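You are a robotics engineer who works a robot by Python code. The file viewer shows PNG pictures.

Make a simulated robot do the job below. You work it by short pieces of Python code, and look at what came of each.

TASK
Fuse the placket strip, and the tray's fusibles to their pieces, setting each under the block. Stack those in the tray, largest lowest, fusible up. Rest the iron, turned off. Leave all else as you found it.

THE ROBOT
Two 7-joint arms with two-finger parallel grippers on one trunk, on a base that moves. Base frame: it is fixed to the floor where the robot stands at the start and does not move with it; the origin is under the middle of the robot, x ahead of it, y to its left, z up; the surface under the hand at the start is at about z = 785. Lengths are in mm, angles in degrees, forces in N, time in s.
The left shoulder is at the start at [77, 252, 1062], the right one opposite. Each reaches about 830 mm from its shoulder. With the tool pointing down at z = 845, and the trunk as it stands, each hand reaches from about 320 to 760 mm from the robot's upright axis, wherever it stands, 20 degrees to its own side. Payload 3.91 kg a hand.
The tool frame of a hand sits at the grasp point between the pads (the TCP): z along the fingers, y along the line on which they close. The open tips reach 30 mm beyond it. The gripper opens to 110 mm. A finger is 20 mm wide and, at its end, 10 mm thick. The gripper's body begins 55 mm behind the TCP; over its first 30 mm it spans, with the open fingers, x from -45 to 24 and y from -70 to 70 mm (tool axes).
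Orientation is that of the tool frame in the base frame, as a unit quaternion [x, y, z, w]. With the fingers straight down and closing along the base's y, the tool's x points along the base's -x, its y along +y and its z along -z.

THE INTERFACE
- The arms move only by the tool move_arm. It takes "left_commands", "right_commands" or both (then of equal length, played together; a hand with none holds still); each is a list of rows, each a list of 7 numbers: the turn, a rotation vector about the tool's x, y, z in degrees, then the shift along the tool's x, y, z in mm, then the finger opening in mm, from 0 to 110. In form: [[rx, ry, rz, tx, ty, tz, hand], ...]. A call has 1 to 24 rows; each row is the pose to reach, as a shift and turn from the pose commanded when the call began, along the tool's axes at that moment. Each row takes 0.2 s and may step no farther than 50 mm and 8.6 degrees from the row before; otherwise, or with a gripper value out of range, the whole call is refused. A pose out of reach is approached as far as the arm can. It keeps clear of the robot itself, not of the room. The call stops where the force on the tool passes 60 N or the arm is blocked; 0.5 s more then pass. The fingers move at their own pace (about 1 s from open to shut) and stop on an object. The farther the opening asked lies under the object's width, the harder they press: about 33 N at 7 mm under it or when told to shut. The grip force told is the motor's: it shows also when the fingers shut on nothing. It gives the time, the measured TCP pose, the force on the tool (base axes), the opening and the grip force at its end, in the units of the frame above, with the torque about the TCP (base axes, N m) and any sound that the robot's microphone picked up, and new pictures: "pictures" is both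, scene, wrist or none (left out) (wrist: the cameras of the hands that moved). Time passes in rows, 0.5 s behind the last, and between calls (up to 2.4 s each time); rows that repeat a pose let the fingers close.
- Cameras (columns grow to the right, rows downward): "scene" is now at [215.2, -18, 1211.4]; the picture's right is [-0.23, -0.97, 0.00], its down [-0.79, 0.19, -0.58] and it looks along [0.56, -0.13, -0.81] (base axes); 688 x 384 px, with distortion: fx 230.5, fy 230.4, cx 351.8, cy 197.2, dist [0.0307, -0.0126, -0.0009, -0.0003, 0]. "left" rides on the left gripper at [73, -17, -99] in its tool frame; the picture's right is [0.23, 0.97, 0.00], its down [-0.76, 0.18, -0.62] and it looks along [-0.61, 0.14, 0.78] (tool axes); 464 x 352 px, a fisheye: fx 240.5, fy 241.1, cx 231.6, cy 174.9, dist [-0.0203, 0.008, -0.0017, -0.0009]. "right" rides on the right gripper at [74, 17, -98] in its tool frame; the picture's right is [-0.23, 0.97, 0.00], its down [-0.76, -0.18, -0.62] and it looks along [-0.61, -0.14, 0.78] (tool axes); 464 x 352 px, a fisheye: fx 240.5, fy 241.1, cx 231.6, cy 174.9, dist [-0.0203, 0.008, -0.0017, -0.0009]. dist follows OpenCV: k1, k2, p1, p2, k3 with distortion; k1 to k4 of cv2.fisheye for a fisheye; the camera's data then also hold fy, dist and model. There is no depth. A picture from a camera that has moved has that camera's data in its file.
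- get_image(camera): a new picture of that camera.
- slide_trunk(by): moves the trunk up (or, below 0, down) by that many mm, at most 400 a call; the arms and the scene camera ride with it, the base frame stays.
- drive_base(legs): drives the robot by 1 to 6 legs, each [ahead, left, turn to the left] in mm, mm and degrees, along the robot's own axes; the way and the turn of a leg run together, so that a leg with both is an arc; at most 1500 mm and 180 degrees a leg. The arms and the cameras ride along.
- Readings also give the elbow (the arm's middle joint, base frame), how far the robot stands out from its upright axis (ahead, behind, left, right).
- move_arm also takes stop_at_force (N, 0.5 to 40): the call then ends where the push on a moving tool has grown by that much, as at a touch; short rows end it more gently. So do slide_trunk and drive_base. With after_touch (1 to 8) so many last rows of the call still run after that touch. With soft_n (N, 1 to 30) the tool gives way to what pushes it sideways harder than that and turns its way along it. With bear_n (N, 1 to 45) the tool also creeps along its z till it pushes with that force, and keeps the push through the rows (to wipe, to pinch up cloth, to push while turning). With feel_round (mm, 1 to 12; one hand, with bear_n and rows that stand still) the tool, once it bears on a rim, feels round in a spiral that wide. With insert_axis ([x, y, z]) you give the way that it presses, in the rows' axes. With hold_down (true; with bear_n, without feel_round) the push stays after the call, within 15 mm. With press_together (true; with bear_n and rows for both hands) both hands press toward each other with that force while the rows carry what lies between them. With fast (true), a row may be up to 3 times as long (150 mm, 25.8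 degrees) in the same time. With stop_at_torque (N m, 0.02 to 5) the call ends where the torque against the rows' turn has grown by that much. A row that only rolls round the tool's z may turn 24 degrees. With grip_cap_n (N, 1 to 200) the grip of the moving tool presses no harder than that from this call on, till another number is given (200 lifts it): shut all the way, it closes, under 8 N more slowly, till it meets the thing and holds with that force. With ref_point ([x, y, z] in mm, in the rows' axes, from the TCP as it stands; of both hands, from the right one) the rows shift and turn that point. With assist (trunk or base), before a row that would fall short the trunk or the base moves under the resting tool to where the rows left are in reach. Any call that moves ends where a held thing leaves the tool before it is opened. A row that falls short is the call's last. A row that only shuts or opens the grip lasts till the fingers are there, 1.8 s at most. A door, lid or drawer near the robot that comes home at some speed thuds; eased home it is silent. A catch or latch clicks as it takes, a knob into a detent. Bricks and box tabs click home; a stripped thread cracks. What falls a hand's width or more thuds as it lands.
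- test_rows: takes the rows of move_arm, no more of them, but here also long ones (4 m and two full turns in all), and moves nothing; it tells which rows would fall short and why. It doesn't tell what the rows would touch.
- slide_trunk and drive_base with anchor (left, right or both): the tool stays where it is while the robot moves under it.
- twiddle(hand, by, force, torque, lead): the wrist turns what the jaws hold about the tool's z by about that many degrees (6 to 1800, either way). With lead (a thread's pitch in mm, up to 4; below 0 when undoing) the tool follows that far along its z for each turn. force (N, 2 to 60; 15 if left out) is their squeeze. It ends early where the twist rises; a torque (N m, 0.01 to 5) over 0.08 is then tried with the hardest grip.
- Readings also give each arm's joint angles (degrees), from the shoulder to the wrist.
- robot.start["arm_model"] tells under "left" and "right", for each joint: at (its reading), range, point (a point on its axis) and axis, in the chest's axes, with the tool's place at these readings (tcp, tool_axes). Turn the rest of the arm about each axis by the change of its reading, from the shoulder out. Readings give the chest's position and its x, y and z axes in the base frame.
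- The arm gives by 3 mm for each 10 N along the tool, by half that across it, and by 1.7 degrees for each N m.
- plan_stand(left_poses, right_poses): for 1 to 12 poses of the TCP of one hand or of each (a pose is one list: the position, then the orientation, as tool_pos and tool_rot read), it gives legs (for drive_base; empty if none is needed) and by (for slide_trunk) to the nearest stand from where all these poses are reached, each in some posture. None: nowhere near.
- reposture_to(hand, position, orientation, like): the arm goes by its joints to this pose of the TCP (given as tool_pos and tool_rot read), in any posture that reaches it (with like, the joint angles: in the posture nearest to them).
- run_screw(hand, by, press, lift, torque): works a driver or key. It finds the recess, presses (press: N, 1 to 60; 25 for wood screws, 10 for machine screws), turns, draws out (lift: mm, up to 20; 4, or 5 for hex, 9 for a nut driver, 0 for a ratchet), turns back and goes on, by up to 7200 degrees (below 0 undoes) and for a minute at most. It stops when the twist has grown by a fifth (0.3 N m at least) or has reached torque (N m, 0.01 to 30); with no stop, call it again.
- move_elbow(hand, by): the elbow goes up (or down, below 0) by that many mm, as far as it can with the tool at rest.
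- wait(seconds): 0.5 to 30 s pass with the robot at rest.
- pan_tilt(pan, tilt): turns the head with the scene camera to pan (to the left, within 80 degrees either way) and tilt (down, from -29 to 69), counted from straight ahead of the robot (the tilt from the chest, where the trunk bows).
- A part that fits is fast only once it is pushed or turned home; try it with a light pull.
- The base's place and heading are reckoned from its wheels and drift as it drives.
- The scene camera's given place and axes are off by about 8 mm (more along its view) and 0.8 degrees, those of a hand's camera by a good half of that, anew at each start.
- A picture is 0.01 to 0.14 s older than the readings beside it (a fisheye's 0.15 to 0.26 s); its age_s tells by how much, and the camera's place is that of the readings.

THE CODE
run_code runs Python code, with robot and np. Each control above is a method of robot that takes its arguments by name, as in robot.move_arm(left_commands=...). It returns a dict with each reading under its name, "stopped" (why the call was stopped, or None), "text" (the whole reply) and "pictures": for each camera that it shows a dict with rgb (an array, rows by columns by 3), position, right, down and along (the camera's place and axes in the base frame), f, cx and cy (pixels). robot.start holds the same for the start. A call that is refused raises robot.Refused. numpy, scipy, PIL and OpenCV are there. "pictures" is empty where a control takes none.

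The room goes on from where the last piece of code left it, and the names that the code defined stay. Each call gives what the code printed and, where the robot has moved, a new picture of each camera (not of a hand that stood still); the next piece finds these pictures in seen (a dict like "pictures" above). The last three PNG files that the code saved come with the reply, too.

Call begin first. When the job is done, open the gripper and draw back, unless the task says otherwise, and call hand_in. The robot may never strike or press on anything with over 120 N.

Request:
begin()

```text
The code runs in /workdir/runs/start0.
time_s: 0.0
left_tool_pos: [412.7, 126.1, 1064.8]
left_tool_rot: [-0.001, 1.0, 0.001, 0.0]
left_wrist_force: [-0.6, 0.0, -0.5]
left_wrist_torque: [-0.01, 0.0, -0.03]
left_gripper_width: 109.9
left_grip_force: 0.0
left_joint angles: [135.5, 32.7, -70.2, 112.2, -68.4, 109.9, -94.7]
left_elbow: [361.3, 408.2, 1139.3]
right_tool_pos: [385.4, -195.2, 1012.6]
right_tool_rot: [0.0, 1.0, 0.001, 0.0]
right_wrist_force: [0.2, 0.8, -0.2]
right_wrist_torque: [0.0, 0.02, -0.01]
right_gripper_width: 110.2
right_grip_force: 0.1
right_joint angles: [122.6, 45.6, -62.1, 126.1, -72.2, 112.1, -95.9]
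right_elbow: [329.1, -469.2, 1079.8]
trunk travel left (down, up): [-325.0, 189.0]
robot x, y, heading: [0.3, -2.1, -0.0]
stands out: [463.0, 311.0, 479.0, 546.0]
chest position: [60.4, 0.5, 1073.1]
chest axes: [[0.8457, 0.0, -0.5337], [0.0, 1.0, 0.0], [0.5337, 0.0, 0.8457]]
head pan, tilt: [-13.3, 54.6]
at 0 s; pictures: scene, right, left
```

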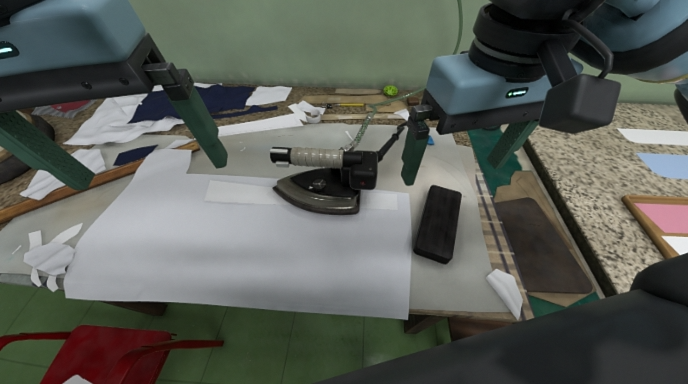

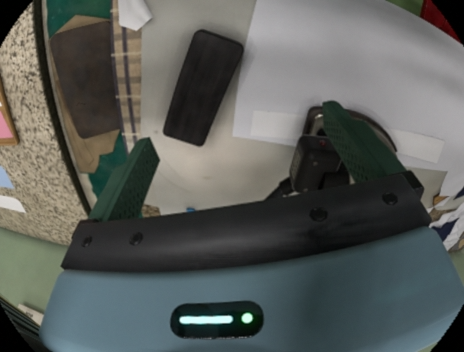

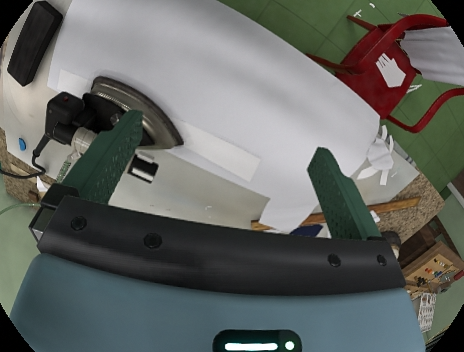

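```python
from PIL import Image
import cv2, os
print(robot.start.keys())
print(robot.start['text'] if 'text' in robot.start else '')
P=robot.start['pictures']
for k,v in P.items():
    print(k,{a:b for a,b in v.items() if a!='rgb'})
def up(p,name,s=2,box=None):
    im=Image.fromarray(np.asarray(p['rgb']).astype(np.uint8))
    if box: im=im.crop(box)
    im=im.resize((int(im.width*s),int(im.height*s)),Image.LANCZOS); im.save(name)
up(P['scene'],'s.png',2.3)
up(P['scene'],'s2.png',6,(250,90,490,280))
up(P['left'],'l.png',3)
print(robot.start['arm_model'])
```

```text
dict_keys(['stopped', 'text', 'time_s', 'left_tool_pos', 'left_tool_rot', 'left_wrist_force', 'left_wrist_torque', 'left_gripper_width', 'left_grip_force', 'left_joint angles', 'left_elbow', 'right_tool_pos', 'right_tool_rot', 'right_wrist_force', 'right_wrist_torque', 'right_gripper_width', 'right_grip_force', 'right_joint angles', 'right_elbow', 'trunk travel left (down, up)', 'robot x, y, heading', 'stands out', 'chest position', 'chest axes', 'head pan, tilt', 'pictures', 'arm_model'])
time_s: 0.0
left_tool_pos: [412.7, 126.1, 1064.8]
left_tool_rot: [-0.001, 1.0, 0.001, 0.0]
left_wrist_force: [-0.6, 0.0, -0.5]
left_wrist_torque: [-0.01, 0.0, -0.03]
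left_gripper_width: 109.9
left_grip_force: 0.0
left_joint angles: [135.5, 32.7, -70.2, 112.2, -68.4, 109.9, -94.7]
left_elbow: [361.3, 408.2, 1139.3]
right_tool_pos: [385.4, -195.2, 1012.6]
right_tool_rot: [0.0, 1.0, 0.001, 0.0]
right_wrist_force: [0.2, 0.8, -0.2]
right_wrist_torque: [0.0, 0.02, -0.01]
right_gripper_width: 110.2
right_grip_force: 0.1
right_joint angles: [122.6, 45.6, -62.1, 126.1, -72.2, 112.1, -95.9]
right_elbow: [329.1, -469.2, 1079.8]
trunk travel left (down, up): [-325.0, 189.0]
robot x, y, heading: [0.3, -2.1, -0.0]
stands out: [463.0, 311.0, 479.0, 546.0]
chest position: [60.4, 0.5, 1073.1]
chest axes: [[0.8457, 0.0, -0.5337], [0.0, 1.0, 0.0], [0.5337, 0.0, 0.8457]]
head pan, tilt: [-13.3, 54.6]
scene {'position': array([ 215.2,  -18. , 1211.4]), 'right': array([-0.2294, -0.9733,  0.    ]), 'down': array([-0.7932,  0.187 , -0.5795]), 'along': array([ 0.5641, -0.1329, -0.815 ]), 'f': 230.5, 'cx': 351.8, 'cy': 197.2, 'fy': 230.4, 'dist': array([ 0.0307, -0.0126, -0.0009, -0.0003,  0.    ]), 'model': 'radial', 'age_s': 0.039}
right {'position': array([ 312.8, -177. , 1111.8]), 'right': array([2.288e-01, 9.735e-01, 6.000e-04]), 'down': array([ 0.7634, -0.1798,  0.6204]), 'along': array([ 0.604 , -0.1414, -0.7843]), 'f': 240.5, 'cx': 231.6, 'cy': 174.9, 'fy': 241.1, 'dist': array([-0.0203,  0.008 , -0.0017, -0.0009]), 'model': 'fisheye', 'age_s': 0.178}
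left {'position': array([ 340.3,  110. , 1163.2]), 'right': array([-0.2274,  0.9738, -0.    ]), 'down': array([0.7611, 0.1777, 0.6237]), 'along': array([ 0.6074,  0.1418, -0.7816]), 'f': 240.5, 'cx': 231.6, 'cy': 174.9, 'fy': 241.1, 'dist': array([-0.0203,  0.008 , -0.0017, -0.0009]), 'model': 'fisheye', 'age_s': 0.238}
{'left': {'at': [135.46, 32.7, -70.19, 112.18, -68.42, 109.86, -94.72], 'range': [[-66.0, 170.0], [-23.0, 147.0], [-147.0, 147.0], [2.0, 144.0], [-164.0, 164.0], [-115.0, 115.0], [-172.0, 172.0]], 'point': [[20.0, 182.0, 0.0], [20.0, 252.0, 0.0], [78.9, 305.9, 59.9], [219.9, 408.1, 217.6], [226.2, 322.0, 273.4], [201.8, 126.2, 342.2], [231.2, 126.2, 295.7]], 'axis': [[0.0, -1.0, 0.0], [-0.7127, 0.0, 0.7015], [-0.5903, -0.5403, -0.5997], [0.799, -0.2852, -0.5294], [0.1164, 0.937, -0.3292], [0.8425, 0.0824, 0.5324], [-0.5343, 0.0008, 0.8453]], 'slides': [False, False, False, False, False, False, False], 'tcp': [303.4, 126.1, 181.6], 'tool_axes': [[-0.8453, -0.0002, -0.5343], [0.0002, 1.0, -0.0008], [0.5343, -0.0008, -0.8453]]}, 'right': {'at': [122.64, 45.65, -62.15, 126.11, -72.25, 112.14, -95.86], 'range': [[-66.0, 170.0], [-23.0, 147.0], [-147.0, 147.0], [2.0, 144.0], [-164.0, 164.0], [-115.0, 115.0], [-172.0, 172.0]], 'point': [[20.0, -182.0, 0.0], [20.0, -252.0, 0.0], [78.8, -323.4, 37.6], [224.3, -471.4, 147.5], [231.7, -387.3, 206.1], [206.5, -195.0, 283.6], [235.9, -194.9, 237.1]], 'axis': [[0.0, -1.0, 0.0], [0.5394, 0.0, -0.8421], [0.5886, -0.7151, 0.377], [-0.7582, -0.3266, 0.5643], [-0.1204, 0.9208, 0.3711], [-0.8415, 0.1037, -0.5303], [0.5333, 0.0014, -0.8459]], 'slides': [False, False, False, False, False, False, False], 'tcp': [307.9, -194.7, 122.9], 'tool_axes': [[-0.8459, 0.0016, -0.5333], [0.0006, 1.0, 0.002], [0.5333, 0.0014, -0.8459]]}}
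at 0 s; pictures: s.png, s2.png, l.png
```

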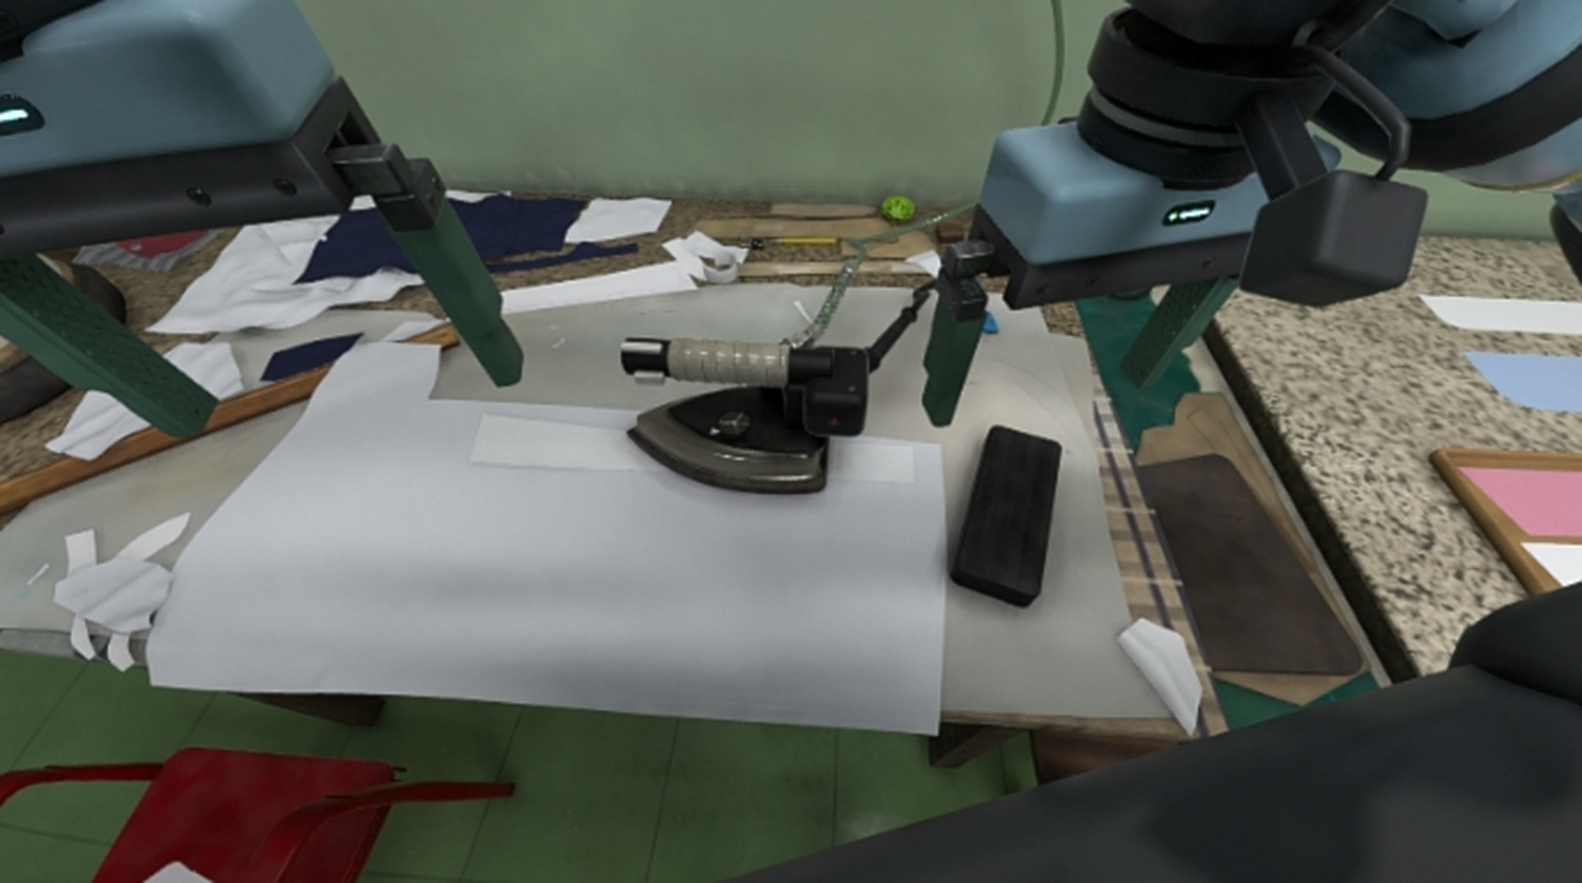

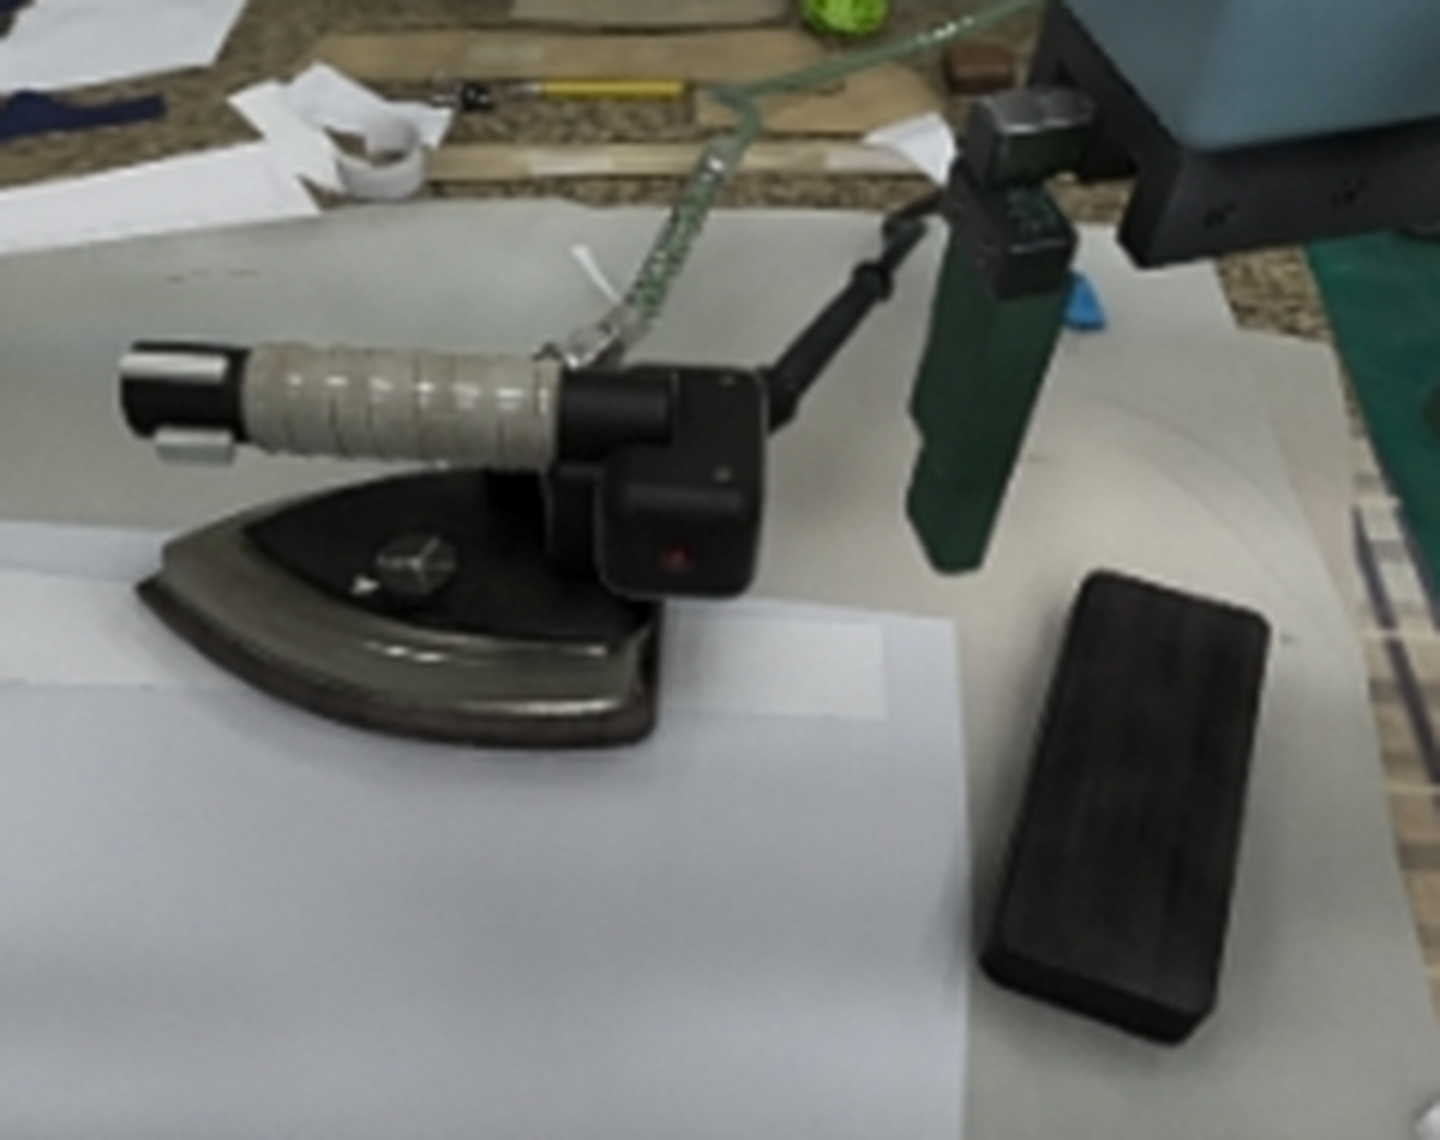

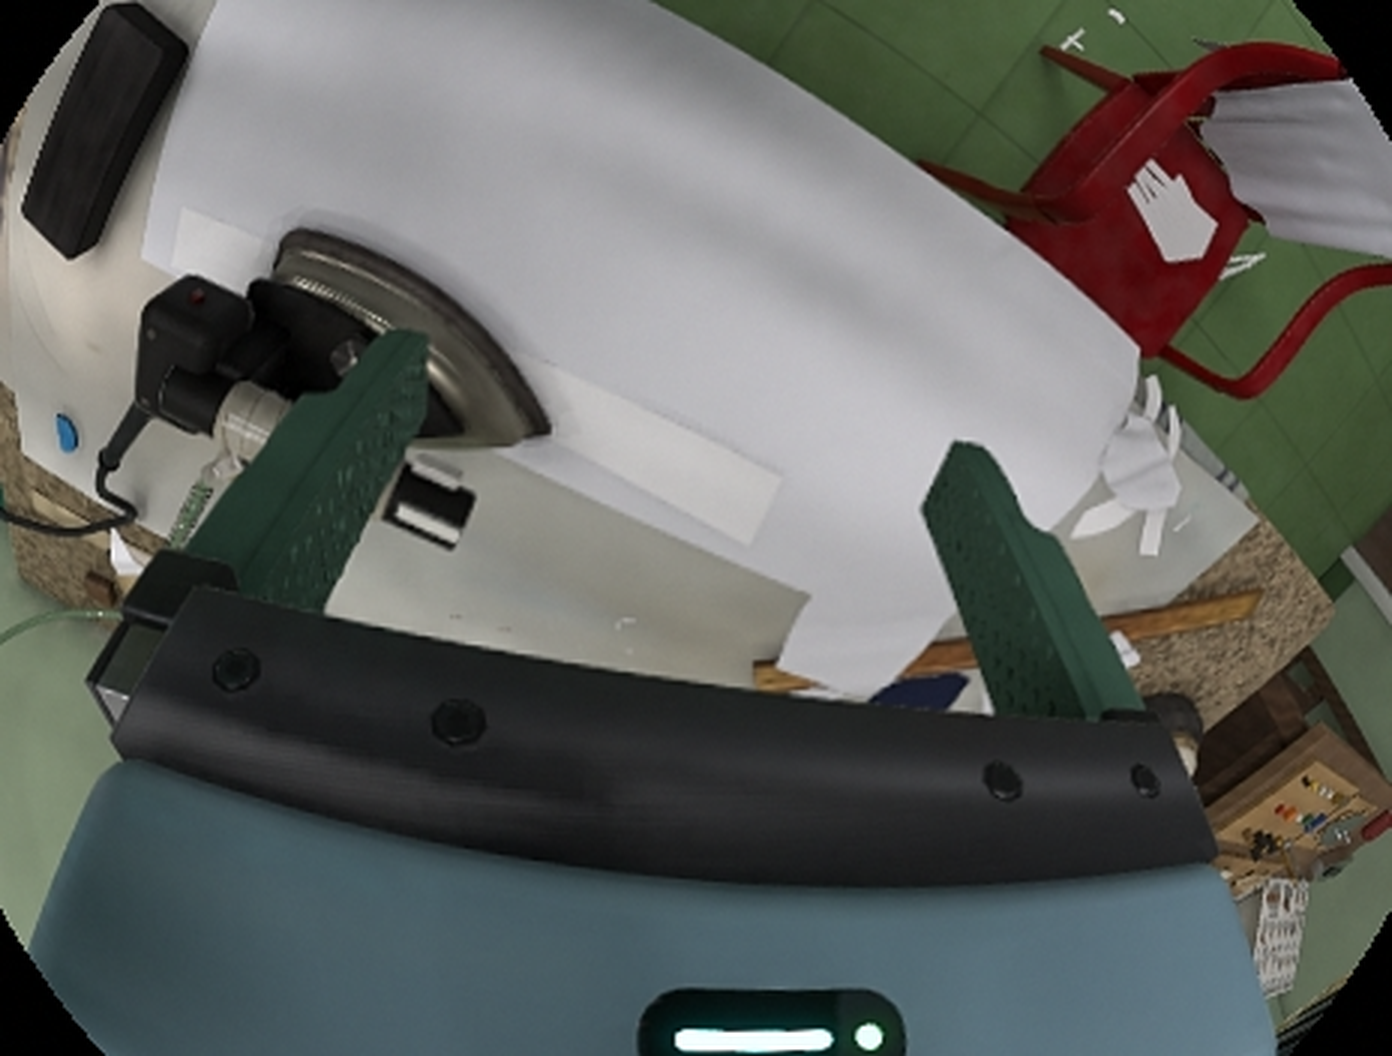

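```python
r=robot.pan_tilt(pan=-55,tilt=45)
print(r['text'])
up(r['pictures']['scene'],'s.png',2.3)
S1=r['pictures']['scene']
```

```text
time_s: 1.5
left_tool_pos: [412.7, 126.1, 1064.8]
left_tool_rot: [-0.001, 1.0, 0.001, 0.0]
left_wrist_force: [-0.9, 0.7, 0.1]
left_wrist_torque: [0.0, 0.0, 0.04]
left_gripper_width: 109.9
left_grip_force: 0.1
left_joint angles: [135.5, 32.7, -70.2, 112.2, -68.4, 109.9, -94.7]
left_elbow: [361.3, 408.2, 1139.3]
right_tool_pos: [385.4, -195.2, 1012.6]
right_tool_rot: [0.0, 1.0, 0.001, 0.0]
right_wrist_force: [0.0, -0.5, -0.3]
right_wrist_torque: [-0.01, -0.02, 0.01]
right_gripper_width: 110.2
right_grip_force: 0.0
right_joint angles: [122.6, 45.6, -62.1, 126.1, -72.2, 112.1, -95.9]
right_elbow: [329.1, -469.2, 1079.8]
trunk travel left (down, up): [-325.0, 189.0]
robot x, y, heading: [0.3, -2.1, -0.0]
stands out: [463.0, 311.0, 479.0, 546.0]
chest position: [60.4, 0.5, 1073.1]
chest axes: [[0.8457, 0.0, -0.5336], [0.0, 1.0, 0.0], [0.5336, 0.0, 0.8457]]
head pan, tilt: [-55.0, 45.0]
at 1 s; pictures: scene, s.png
```

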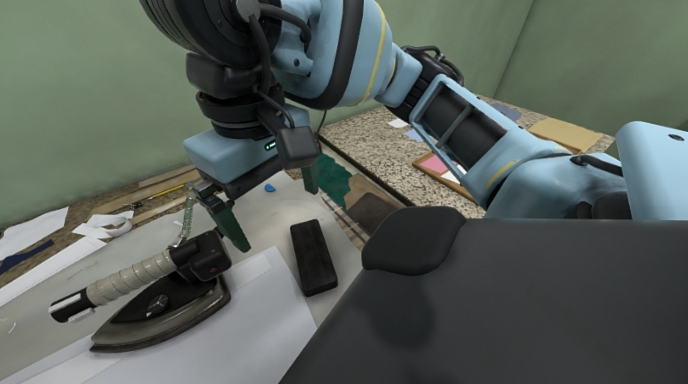

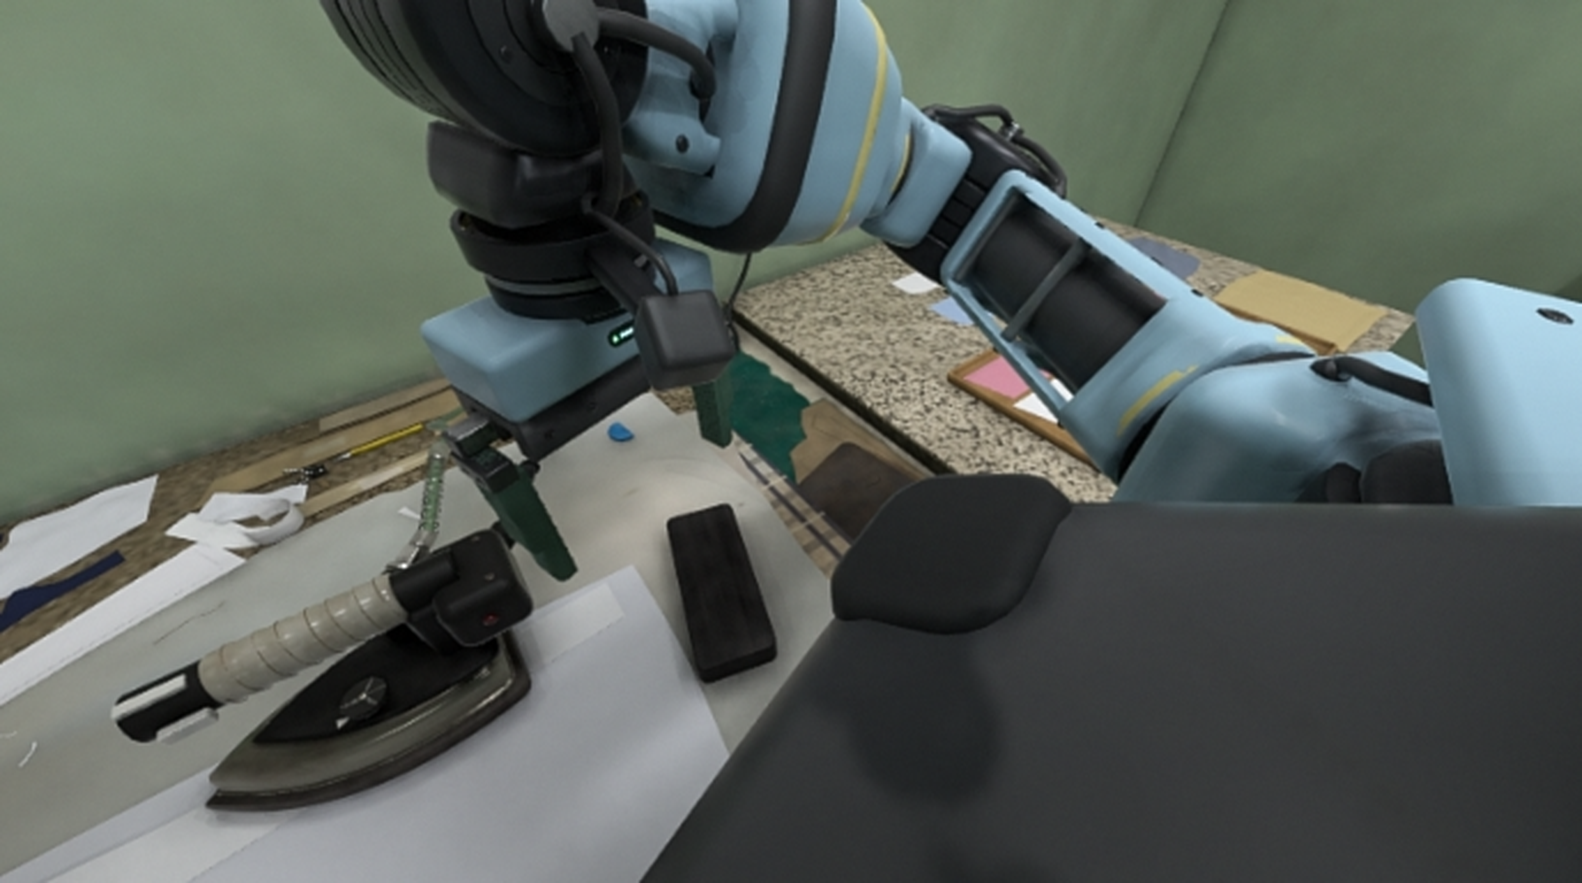

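```python
from scipy.spatial.transform import Rotation as R, Slerp
import pickle
np.set_printoptions(precision=1,suppress=True,linewidth=160)
def Kof(p): return np.array([[p['f'],0,p['cx']],[0,p['fy'],p['cy']],[0,0,1.]])
def Rc(p): return np.array([p['right'],p['down'],p['along']]).T
def ray(p,uv):
    uv=np.array(uv,float).reshape(-1,1,2)
    if p['model']=='fisheye':
        x=(uv[:,0,0]-p['cx'])/p['f']; y=(uv[:,0,1]-p['cy'])/p['fy']
        td=np.hypot(x,y); k=p['dist']; t=td.copy()
        for i in range(20): t=td/(1+k[0]*t**2+k[1]*t**4+k[2]*t**6+k[3]*t**8)
        s=np.sin(t)/np.maximum(td,1e-9)
        d=np.stack([x*s,y*s,np.cos(t)],1)
    else:
        n=cv2.undistortPointsIter(uv,Kof(p),np.array(p['dist']),None,None,(3,100,1e-9))[:,0]
        d=np.c_[n,np.ones(len(n))]; d/=np.linalg.norm(d,axis=1)[:,None]
    return d@Rc(p).T
def onz(p,uv,z):
    d=ray(p,uv); o=np.array(p['position']); t=(z-o[2])/d[:,2]
    return (o+d*t[:,None]).squeeze()
def proj(p,X):
    X=np.array(X,float).reshape(-1,3); c=(X-p['position'])@Rc(p)
    if p['model']=='fisheye':
        r=np.hypot(c[:,0],c[:,1]); t=np.arctan2(r,c[:,2]); k=p['dist']
        td=t*(1+k[0]*t**2+k[1]*t**4+k[2]*t**6+k[3]*t**8); s=td/np.maximum(r,1e-9)
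        return np.stack([p['cx']+p['f']*c[:,0]*s,p['cy']+p['fy']*c[:,1]*s],1)
    x=c[:,0]/c[:,2]; y=c[:,1]/c[:,2]; k1,k2,p1,p2,k3=p['dist']; r2=x*x+y*y
    f=1+k1*r2+k2*r2**2+k3*r2**3
    u=x*f+2*p1*x*y+p2*(r2+2*x*x); v=y*f+p1*(r2+2*y*y)+2*p2*x*y
    o=np.stack([p['cx']+p['f']*u,p['cy']+p['fy']*v],1); o[(c[:,2]<=0)|(r2>4)]=-1e4
    return o
def tri(*obs):
    A=np.zeros((3,3)); b=np.zeros(3); L=[]
    for p,uv in obs:
        d=ray(p,uv)[0]; M=np.eye(3)-np.outer(d,d); A+=M; b+=M@p['position']; L.append((M,p['position']))
    X=np.linalg.solve(A,b)
    return X,[round(float(np.linalg.norm(M@(X-o))),1) for M,o in L]
def ortho(p,x0,x1,y0,y1,z,s=2,name=None,grid=50):
    # top view: up = +x, left = +y
    xs=np.arange(x1,x0,-1/s); ys=np.arange(y1,y0,-1/s)
    X,Y=np.meshgrid(xs,ys,indexing='ij')
    uv=proj(p,np.stack([X.ravel(),Y.ravel(),np.full(X.size,z)],1)).astype(np.float32)
    im=cv2.remap(np.ascontiguousarray(p['rgb']).astype(np.uint8),uv[:,0].reshape(X.shape),uv[:,1].reshape(X.shape),cv2.INTER_CUBIC)
    if grid:
        for x in range(int(np.ceil(x0/grid))*grid,int(x1),grid):
            for y in range(int(np.ceil(y0/grid))*grid,int(y1),grid):
                cv2.drawMarker(im,(int(round((y1-y)*s)),int(round((x1-x)*s))),(255,0,0),cv2.MARKER_CROSS,7,1)
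            cv2.putText(im,str(x),(2,int((x1-x)*s)+4),0,0.45,(255,255,0),1)
        for y in range(int(np.ceil(y0/grid))*grid,int(y1),grid):
            cv2.putText(im,str(y),(int((y1-y)*s)-14,12),0,0.45,(255,255,0),1)
    if name: Image.fromarray(im).save(name)
    return im
S0=P['scene']; L0=P['left']; R0=P['right']
ortho(S0,150,900,-900,600,785,1,'o.png')
print('tip',tri((S0,(273,188)),(L0,(183.5,143.5)),(S1,(90,349))))
print('lamp',tri((S0,(362.7,183.2)),(L0,(65.5,98.5)),(S1,(213.5,269))))
print('dial',tri((S0,(318.7,183.7)),(S1,(158,302))))
print('tray corner',tri((S0,(623,196)),(S1,(412.5,163))))
```

```text
tip (array([558.4,  78.9, 815.8]), [5.1, 3.5, 2.6])
lamp (array([470.1, -96.7, 887. ]), [3.8, 4.0, 2.1])
dial (array([496.1, -19.8, 873.8]), [2.2, 2.2])
tray corner (array([ 351.5, -593.8,  840. ]), [1.7, 1.7])
at 1 s; pictures: o.png
```

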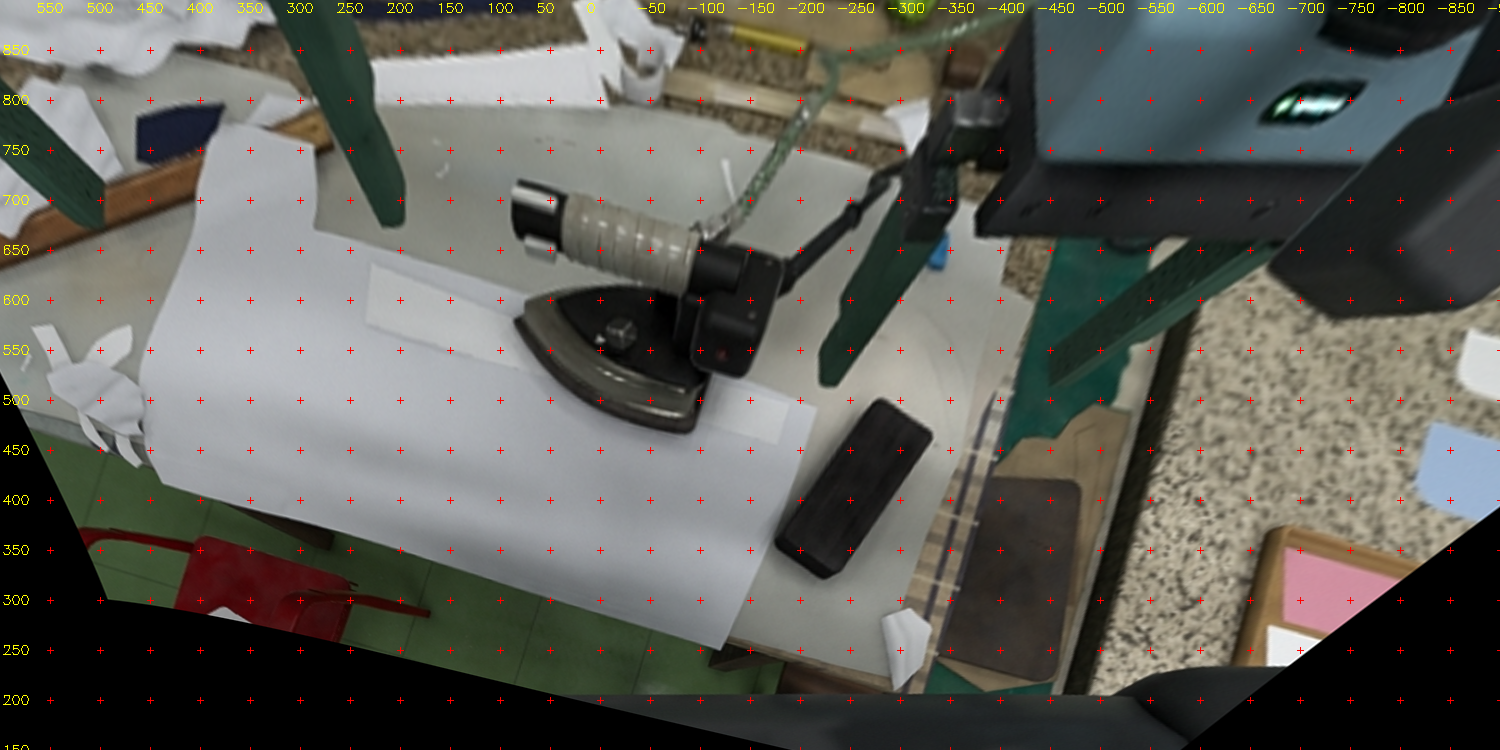

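```python
ST={'r':r}
def upd(r):
    ST['r']=r; return r
def pose(h):
    r=ST['r']; return np.array(r[h+'_tool_pos'],float),R.from_quat(r[h+'_tool_rot'])
def width(h): return ST['r'][h+'_gripper_width']
OPEN={'left':110,'right':110}
def brief(r=None,hs=('left','right')):
    r=r or ST['r']
    print('t',r['time_s'],'stopped:',r['stopped'],'| base',r['robot x, y, heading'],'trunk',r['trunk travel left (down, up)'])
    for h in hs:
        M=R.from_quat(r[h+'_tool_rot']).as_matrix()
        print(' ',h,r[h+'_tool_pos'],'z',np.round(M[:,2],3).tolist(),'y',np.round(M[:,1],3).tolist(),'F',r[h+'_wrist_force'],'T',r[h+'_wrist_torque'],'w',r[h+'_gripper_width'],'g',r[h+'_grip_force'],'J',r[h+'_joint angles'])
    known=set(robot.start.keys())
    for k in r:
        if k not in known: print('  *',k,r[k])
def Rdown(yaw=0,pitch=0,roll=0):
    # yaw about world z; pitch>0: fingers lean forward (away along the yawed x); roll>0: fingers lean to the yawed +y
    return R.from_euler('z',yaw,degrees=True)*R.from_euler('x',roll,degrees=True)*R.from_euler('y',-pitch,degrees=True)*R.from_quat([0,1,0,0])
def path(p0,R0,wps,step=40,astep=7):
    out=[]; p,Q=p0,R0
    for (p1,R1) in wps:
        p1=np.array(p1,float); R1=Q if R1 is None else R1
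        rv=(Q.inv()*R1).as_rotvec()
        n=max(1,int(np.ceil(max(np.linalg.norm(p1-p)/step,np.degrees(np.linalg.norm(rv))/astep))))
        for i in range(1,n+1): out.append((p+(p1-p)*i/n,Q*R.from_rotvec(rv*i/n)))
        p,Q=p1,R1
    return out
def rows_of(p0,R0,poses,w):
    return [list(map(float,np.r_[(R0.inv()*Q).as_rotvec(degrees=True),R0.inv().apply(p-p0),w])) for p,Q in poses]
def go(h,wps,w=None,step=40,astep=7,hold=0,quiet=False,**kw):
    if w is not None: OPEN[h]=w
    p0,R0_=pose(h); ps=path(p0,R0_,wps,step,astep); ps+= [ps[-1]]*hold
    pics=kw.pop('pictures',None)
    while ps:
        ch,ps=ps[:24],ps[24:]
        a={h+'_commands':rows_of(p0,R0_,ch,OPEN[h])}
        if pics and not ps: a['pictures']=pics
        r=upd(robot.move_arm(**a,**kw))
        if r['stopped']: break
        p0,R0_=ch[-1]
    if not quiet or r['stopped']: brief(r,(h,))
    return r
def mv(h,p,Q=None,**kw): return go(h,[(p,Q)],**kw)
def rel(h,d,**kw): return mv(h,pose(h)[0]+np.array(d,float),None,**kw)
def grip(h,w,n=1,**kw):
    OPEN[h]=w
    r=upd(robot.move_arm(**{h+'_commands':[[0,0,0,0,0,0,w]]*n},**kw)); brief(r,(h,)); return r
def test(h,wps):
    p0,R0_=pose(h); ps=[(np.array(p,float),Q) for p,Q in wps]
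    r=robot.test_rows(**{h+'_commands':rows_of(p0,R0_,ps,OPEN[h])}); print(r['text']); return r
def pic(c):
    r=robot.get_image(camera=c); return r['pictures'][c]
test('right',[([300,-450,1080],Rdown(-45)),([260,-620,1080],Rdown(-80))])
```

```text
right hand would fall short: row 1, 2 (row 1: joint 1, 6 at its end (1 is at the shoulder); short by 65.0 mm and 11.0 degrees; another posture of the arm reaches the last pose; with assist the robot looks for a place from which the rows are in reach)
at 1 s; pictures: scene
```

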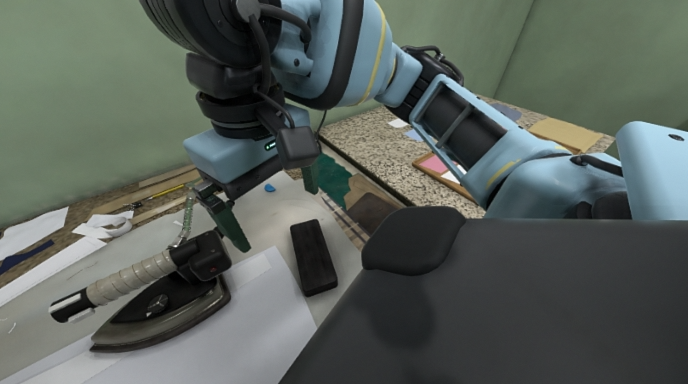

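```python
r=upd(robot.slide_trunk(by=120)); print(r['text'])
r=upd(robot.pan_tilt(pan=-60,tilt=50)); S2=r['pictures']['scene']; up(S2,'s.png',2.3)
```

```text
time_s: 3.4
left_tool_pos: [414.6, 127.0, 1183.5]
left_tool_rot: [0.0, 1.0, 0.0, 0.0]
left_wrist_force: [0.5, 0.0, 0.1]
left_wrist_torque: [0.01, -0.02, 0.01]
left_gripper_width: 109.9
left_grip_force: 0.1
left_joint angles: [118.9, 30.0, -64.9, 107.2, -74.2, 115.0, -97.9]
left_elbow: [347.2, 396.5, 1236.1]
right_tool_pos: [385.2, -194.5, 1130.5]
right_tool_rot: [-0.001, 1.0, 0.002, -0.001]
right_wrist_force: [0.5, -0.4, 0.9]
right_wrist_torque: [0.04, 0.0, -0.04]
right_gripper_width: 110.2
right_grip_force: 0.0
right_joint angles: [108.4, 43.4, -59.8, 121.1, -76.6, 114.8, -99.8]
right_elbow: [306.6, -463.5, 1183.3]
trunk travel left (down, up): [-445.0, 69.0]
robot x, y, heading: [0.3, -2.1, -0.0]
stands out: [462.0, 280.0, 467.0, 537.0]
chest position: [32.2, -0.2, 1192.2]
chest axes: [[0.9298, 0.0, -0.3681], [0.0, 1.0, -0.0001], [0.3681, 0.0001, 0.9298]]
head pan, tilt: [-55.0, 45.0]
at 4 s; pictures: scene, right, left, s.png
```

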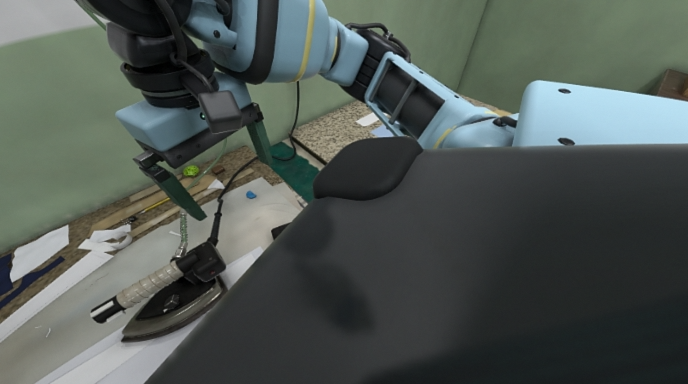

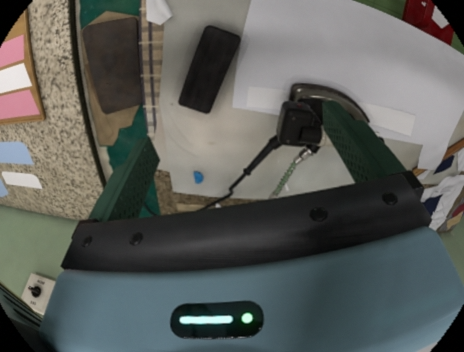

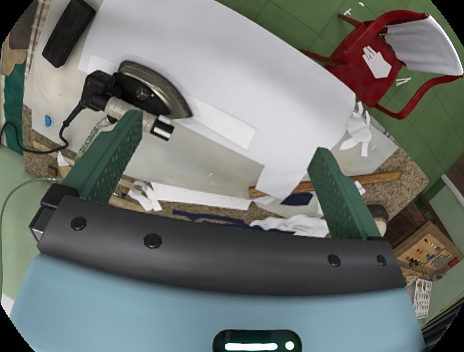

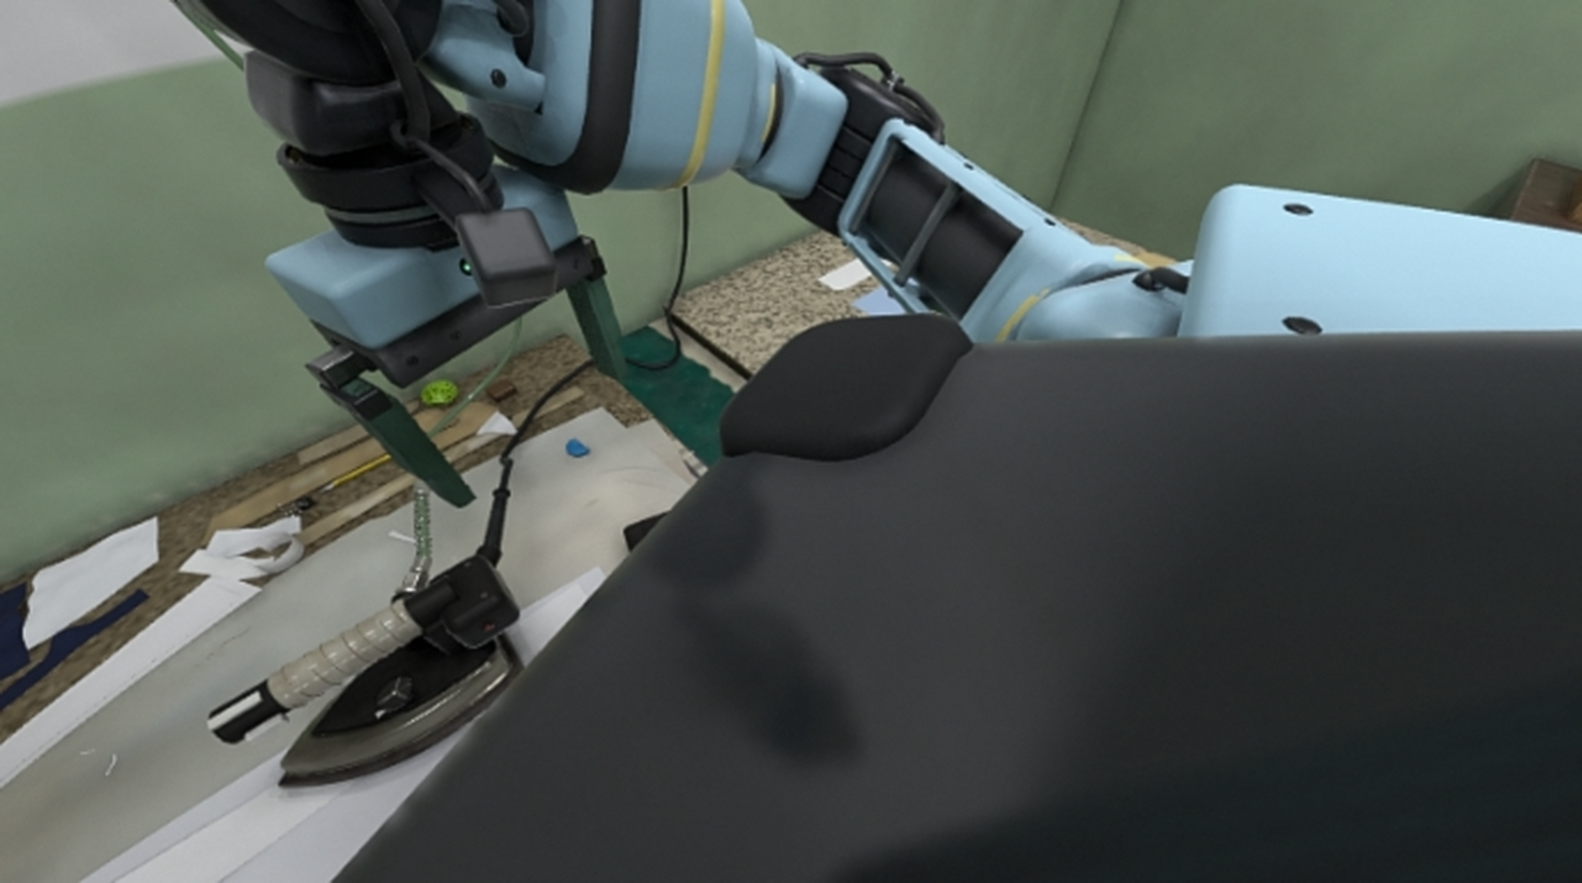

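```python
t=test('right',[([390,-380,1080],Rdown(-30)),([330,-600,1080],Rdown(-70))])
t=test('right',[([390,-380,1080],Rdown(-30,10)),([330,-650,1080],Rdown(-70,10))])
```

```text
every row is in reach
every row is in reach
at 4 s; pictures: scene
```

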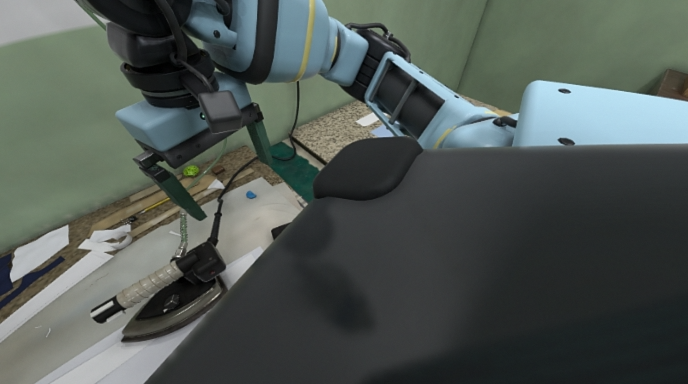

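```python
r=go('right',[([390,-380,1080],Rdown(-30)),([330,-650,1080],Rdown(-70,-5))])
r=upd(robot.pan_tilt(pan=-30,tilt=25)); S3=r['pictures']['scene']; up(S3,'s.png',2.3)
R1=pic('right'); up(R1,'r.png',3)
```

```text
t 7.5 stopped: None | base [0.3, -2.1, -0.0] trunk [-445.0, 69.0]
  right [329.6, -648.8, 1083.2] z [-0.031, 0.081, -0.996] y [0.942, 0.336, -0.002] F [0.2, 0.7, -1.2] T [-0.02, -0.02, 0.0] w 110.2 g 0.1 J [98.5, 95.9, -62.2, 86.0, -85.1, 107.0, -117.9]
  * right joints allow a turn about the tool's z of [290.0, -50.0]
at 9 s; pictures: scene, right, s.png, r.png
```

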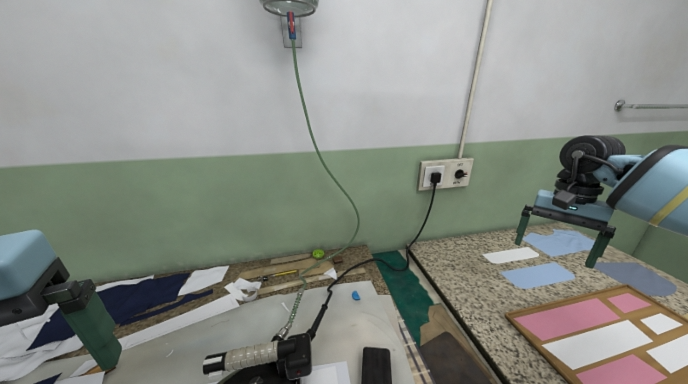

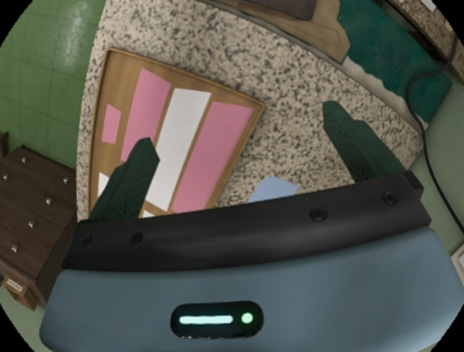

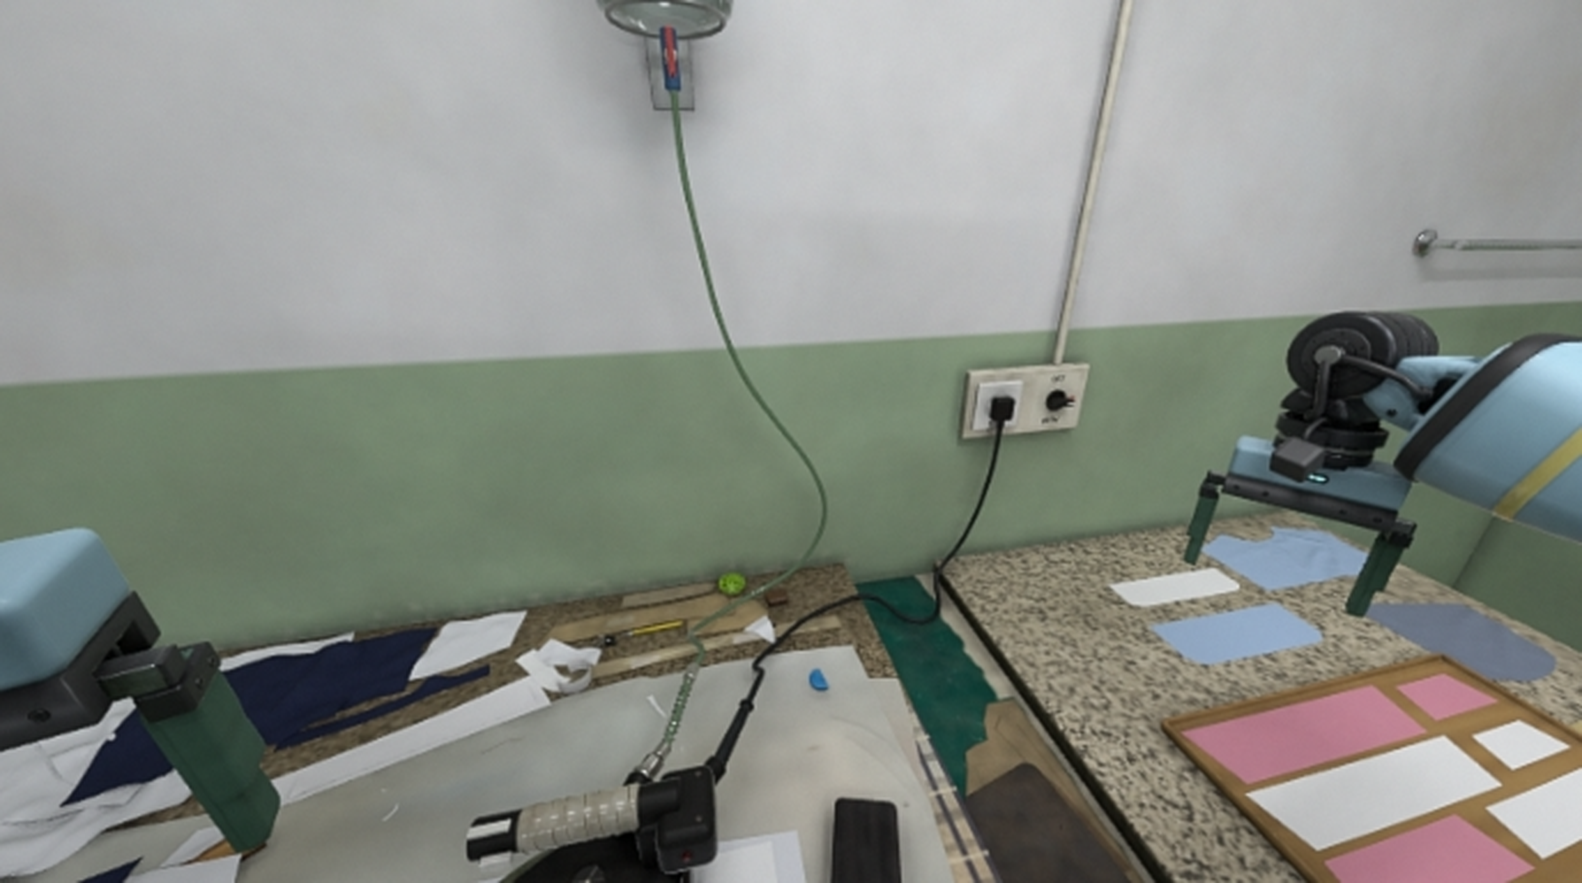

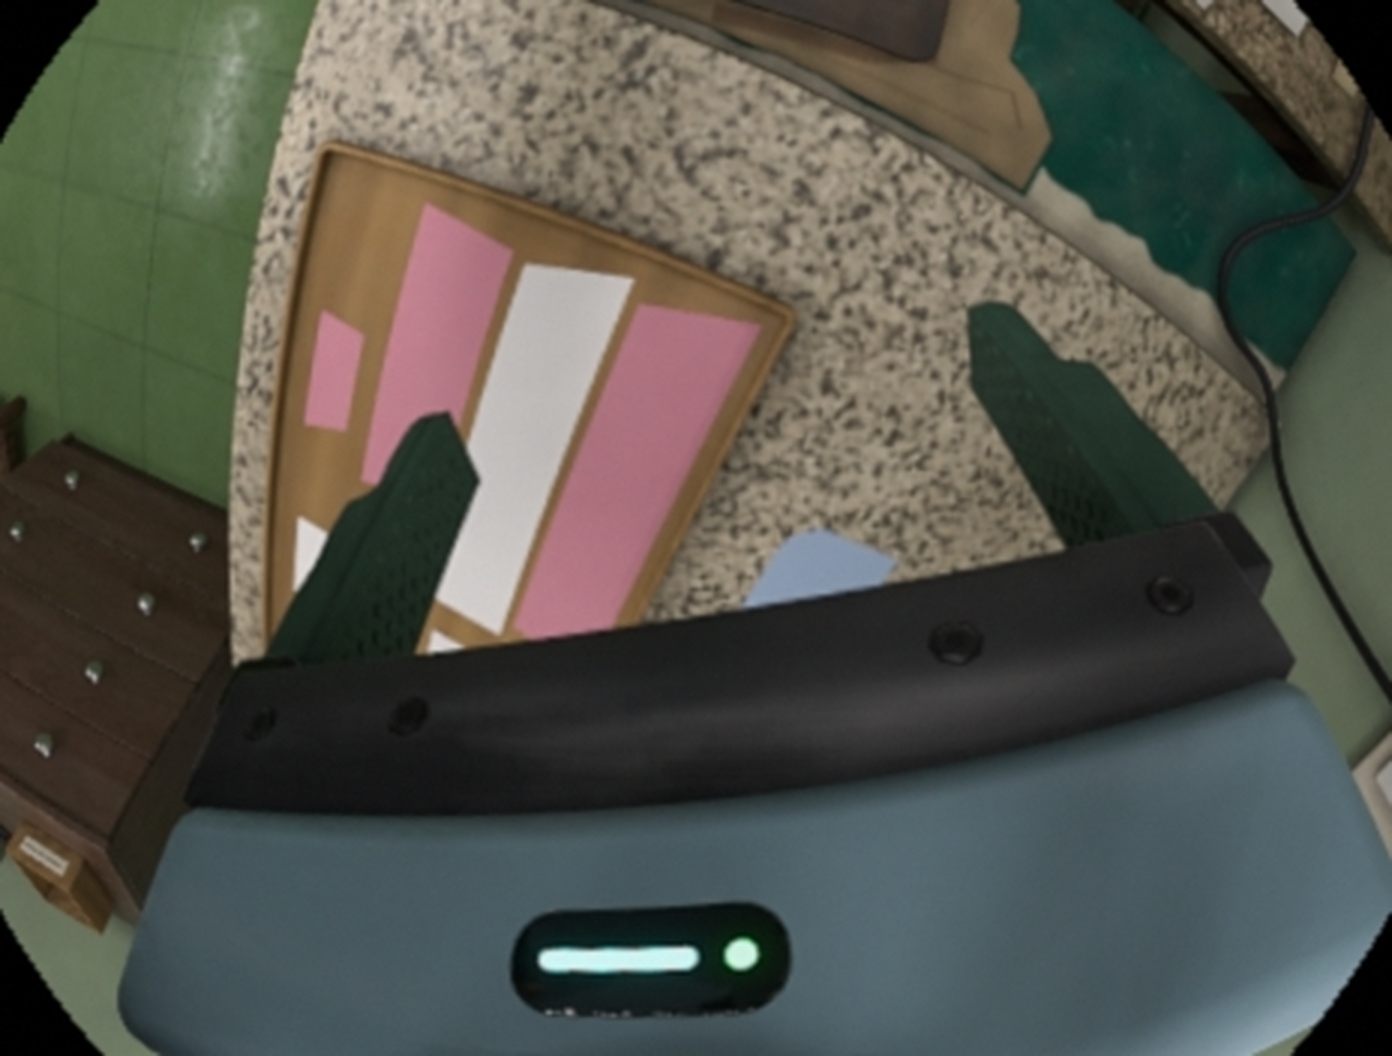

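```python
up(S3,'a.png',12,(405,145,490,205))
r=upd(robot.pan_tilt(pan=-62,tilt=28)); S4=r['pictures']['scene']; up(S4,'s.png',2.3)
```

```text
at 10 s; pictures: scene, a.png, s.png
```

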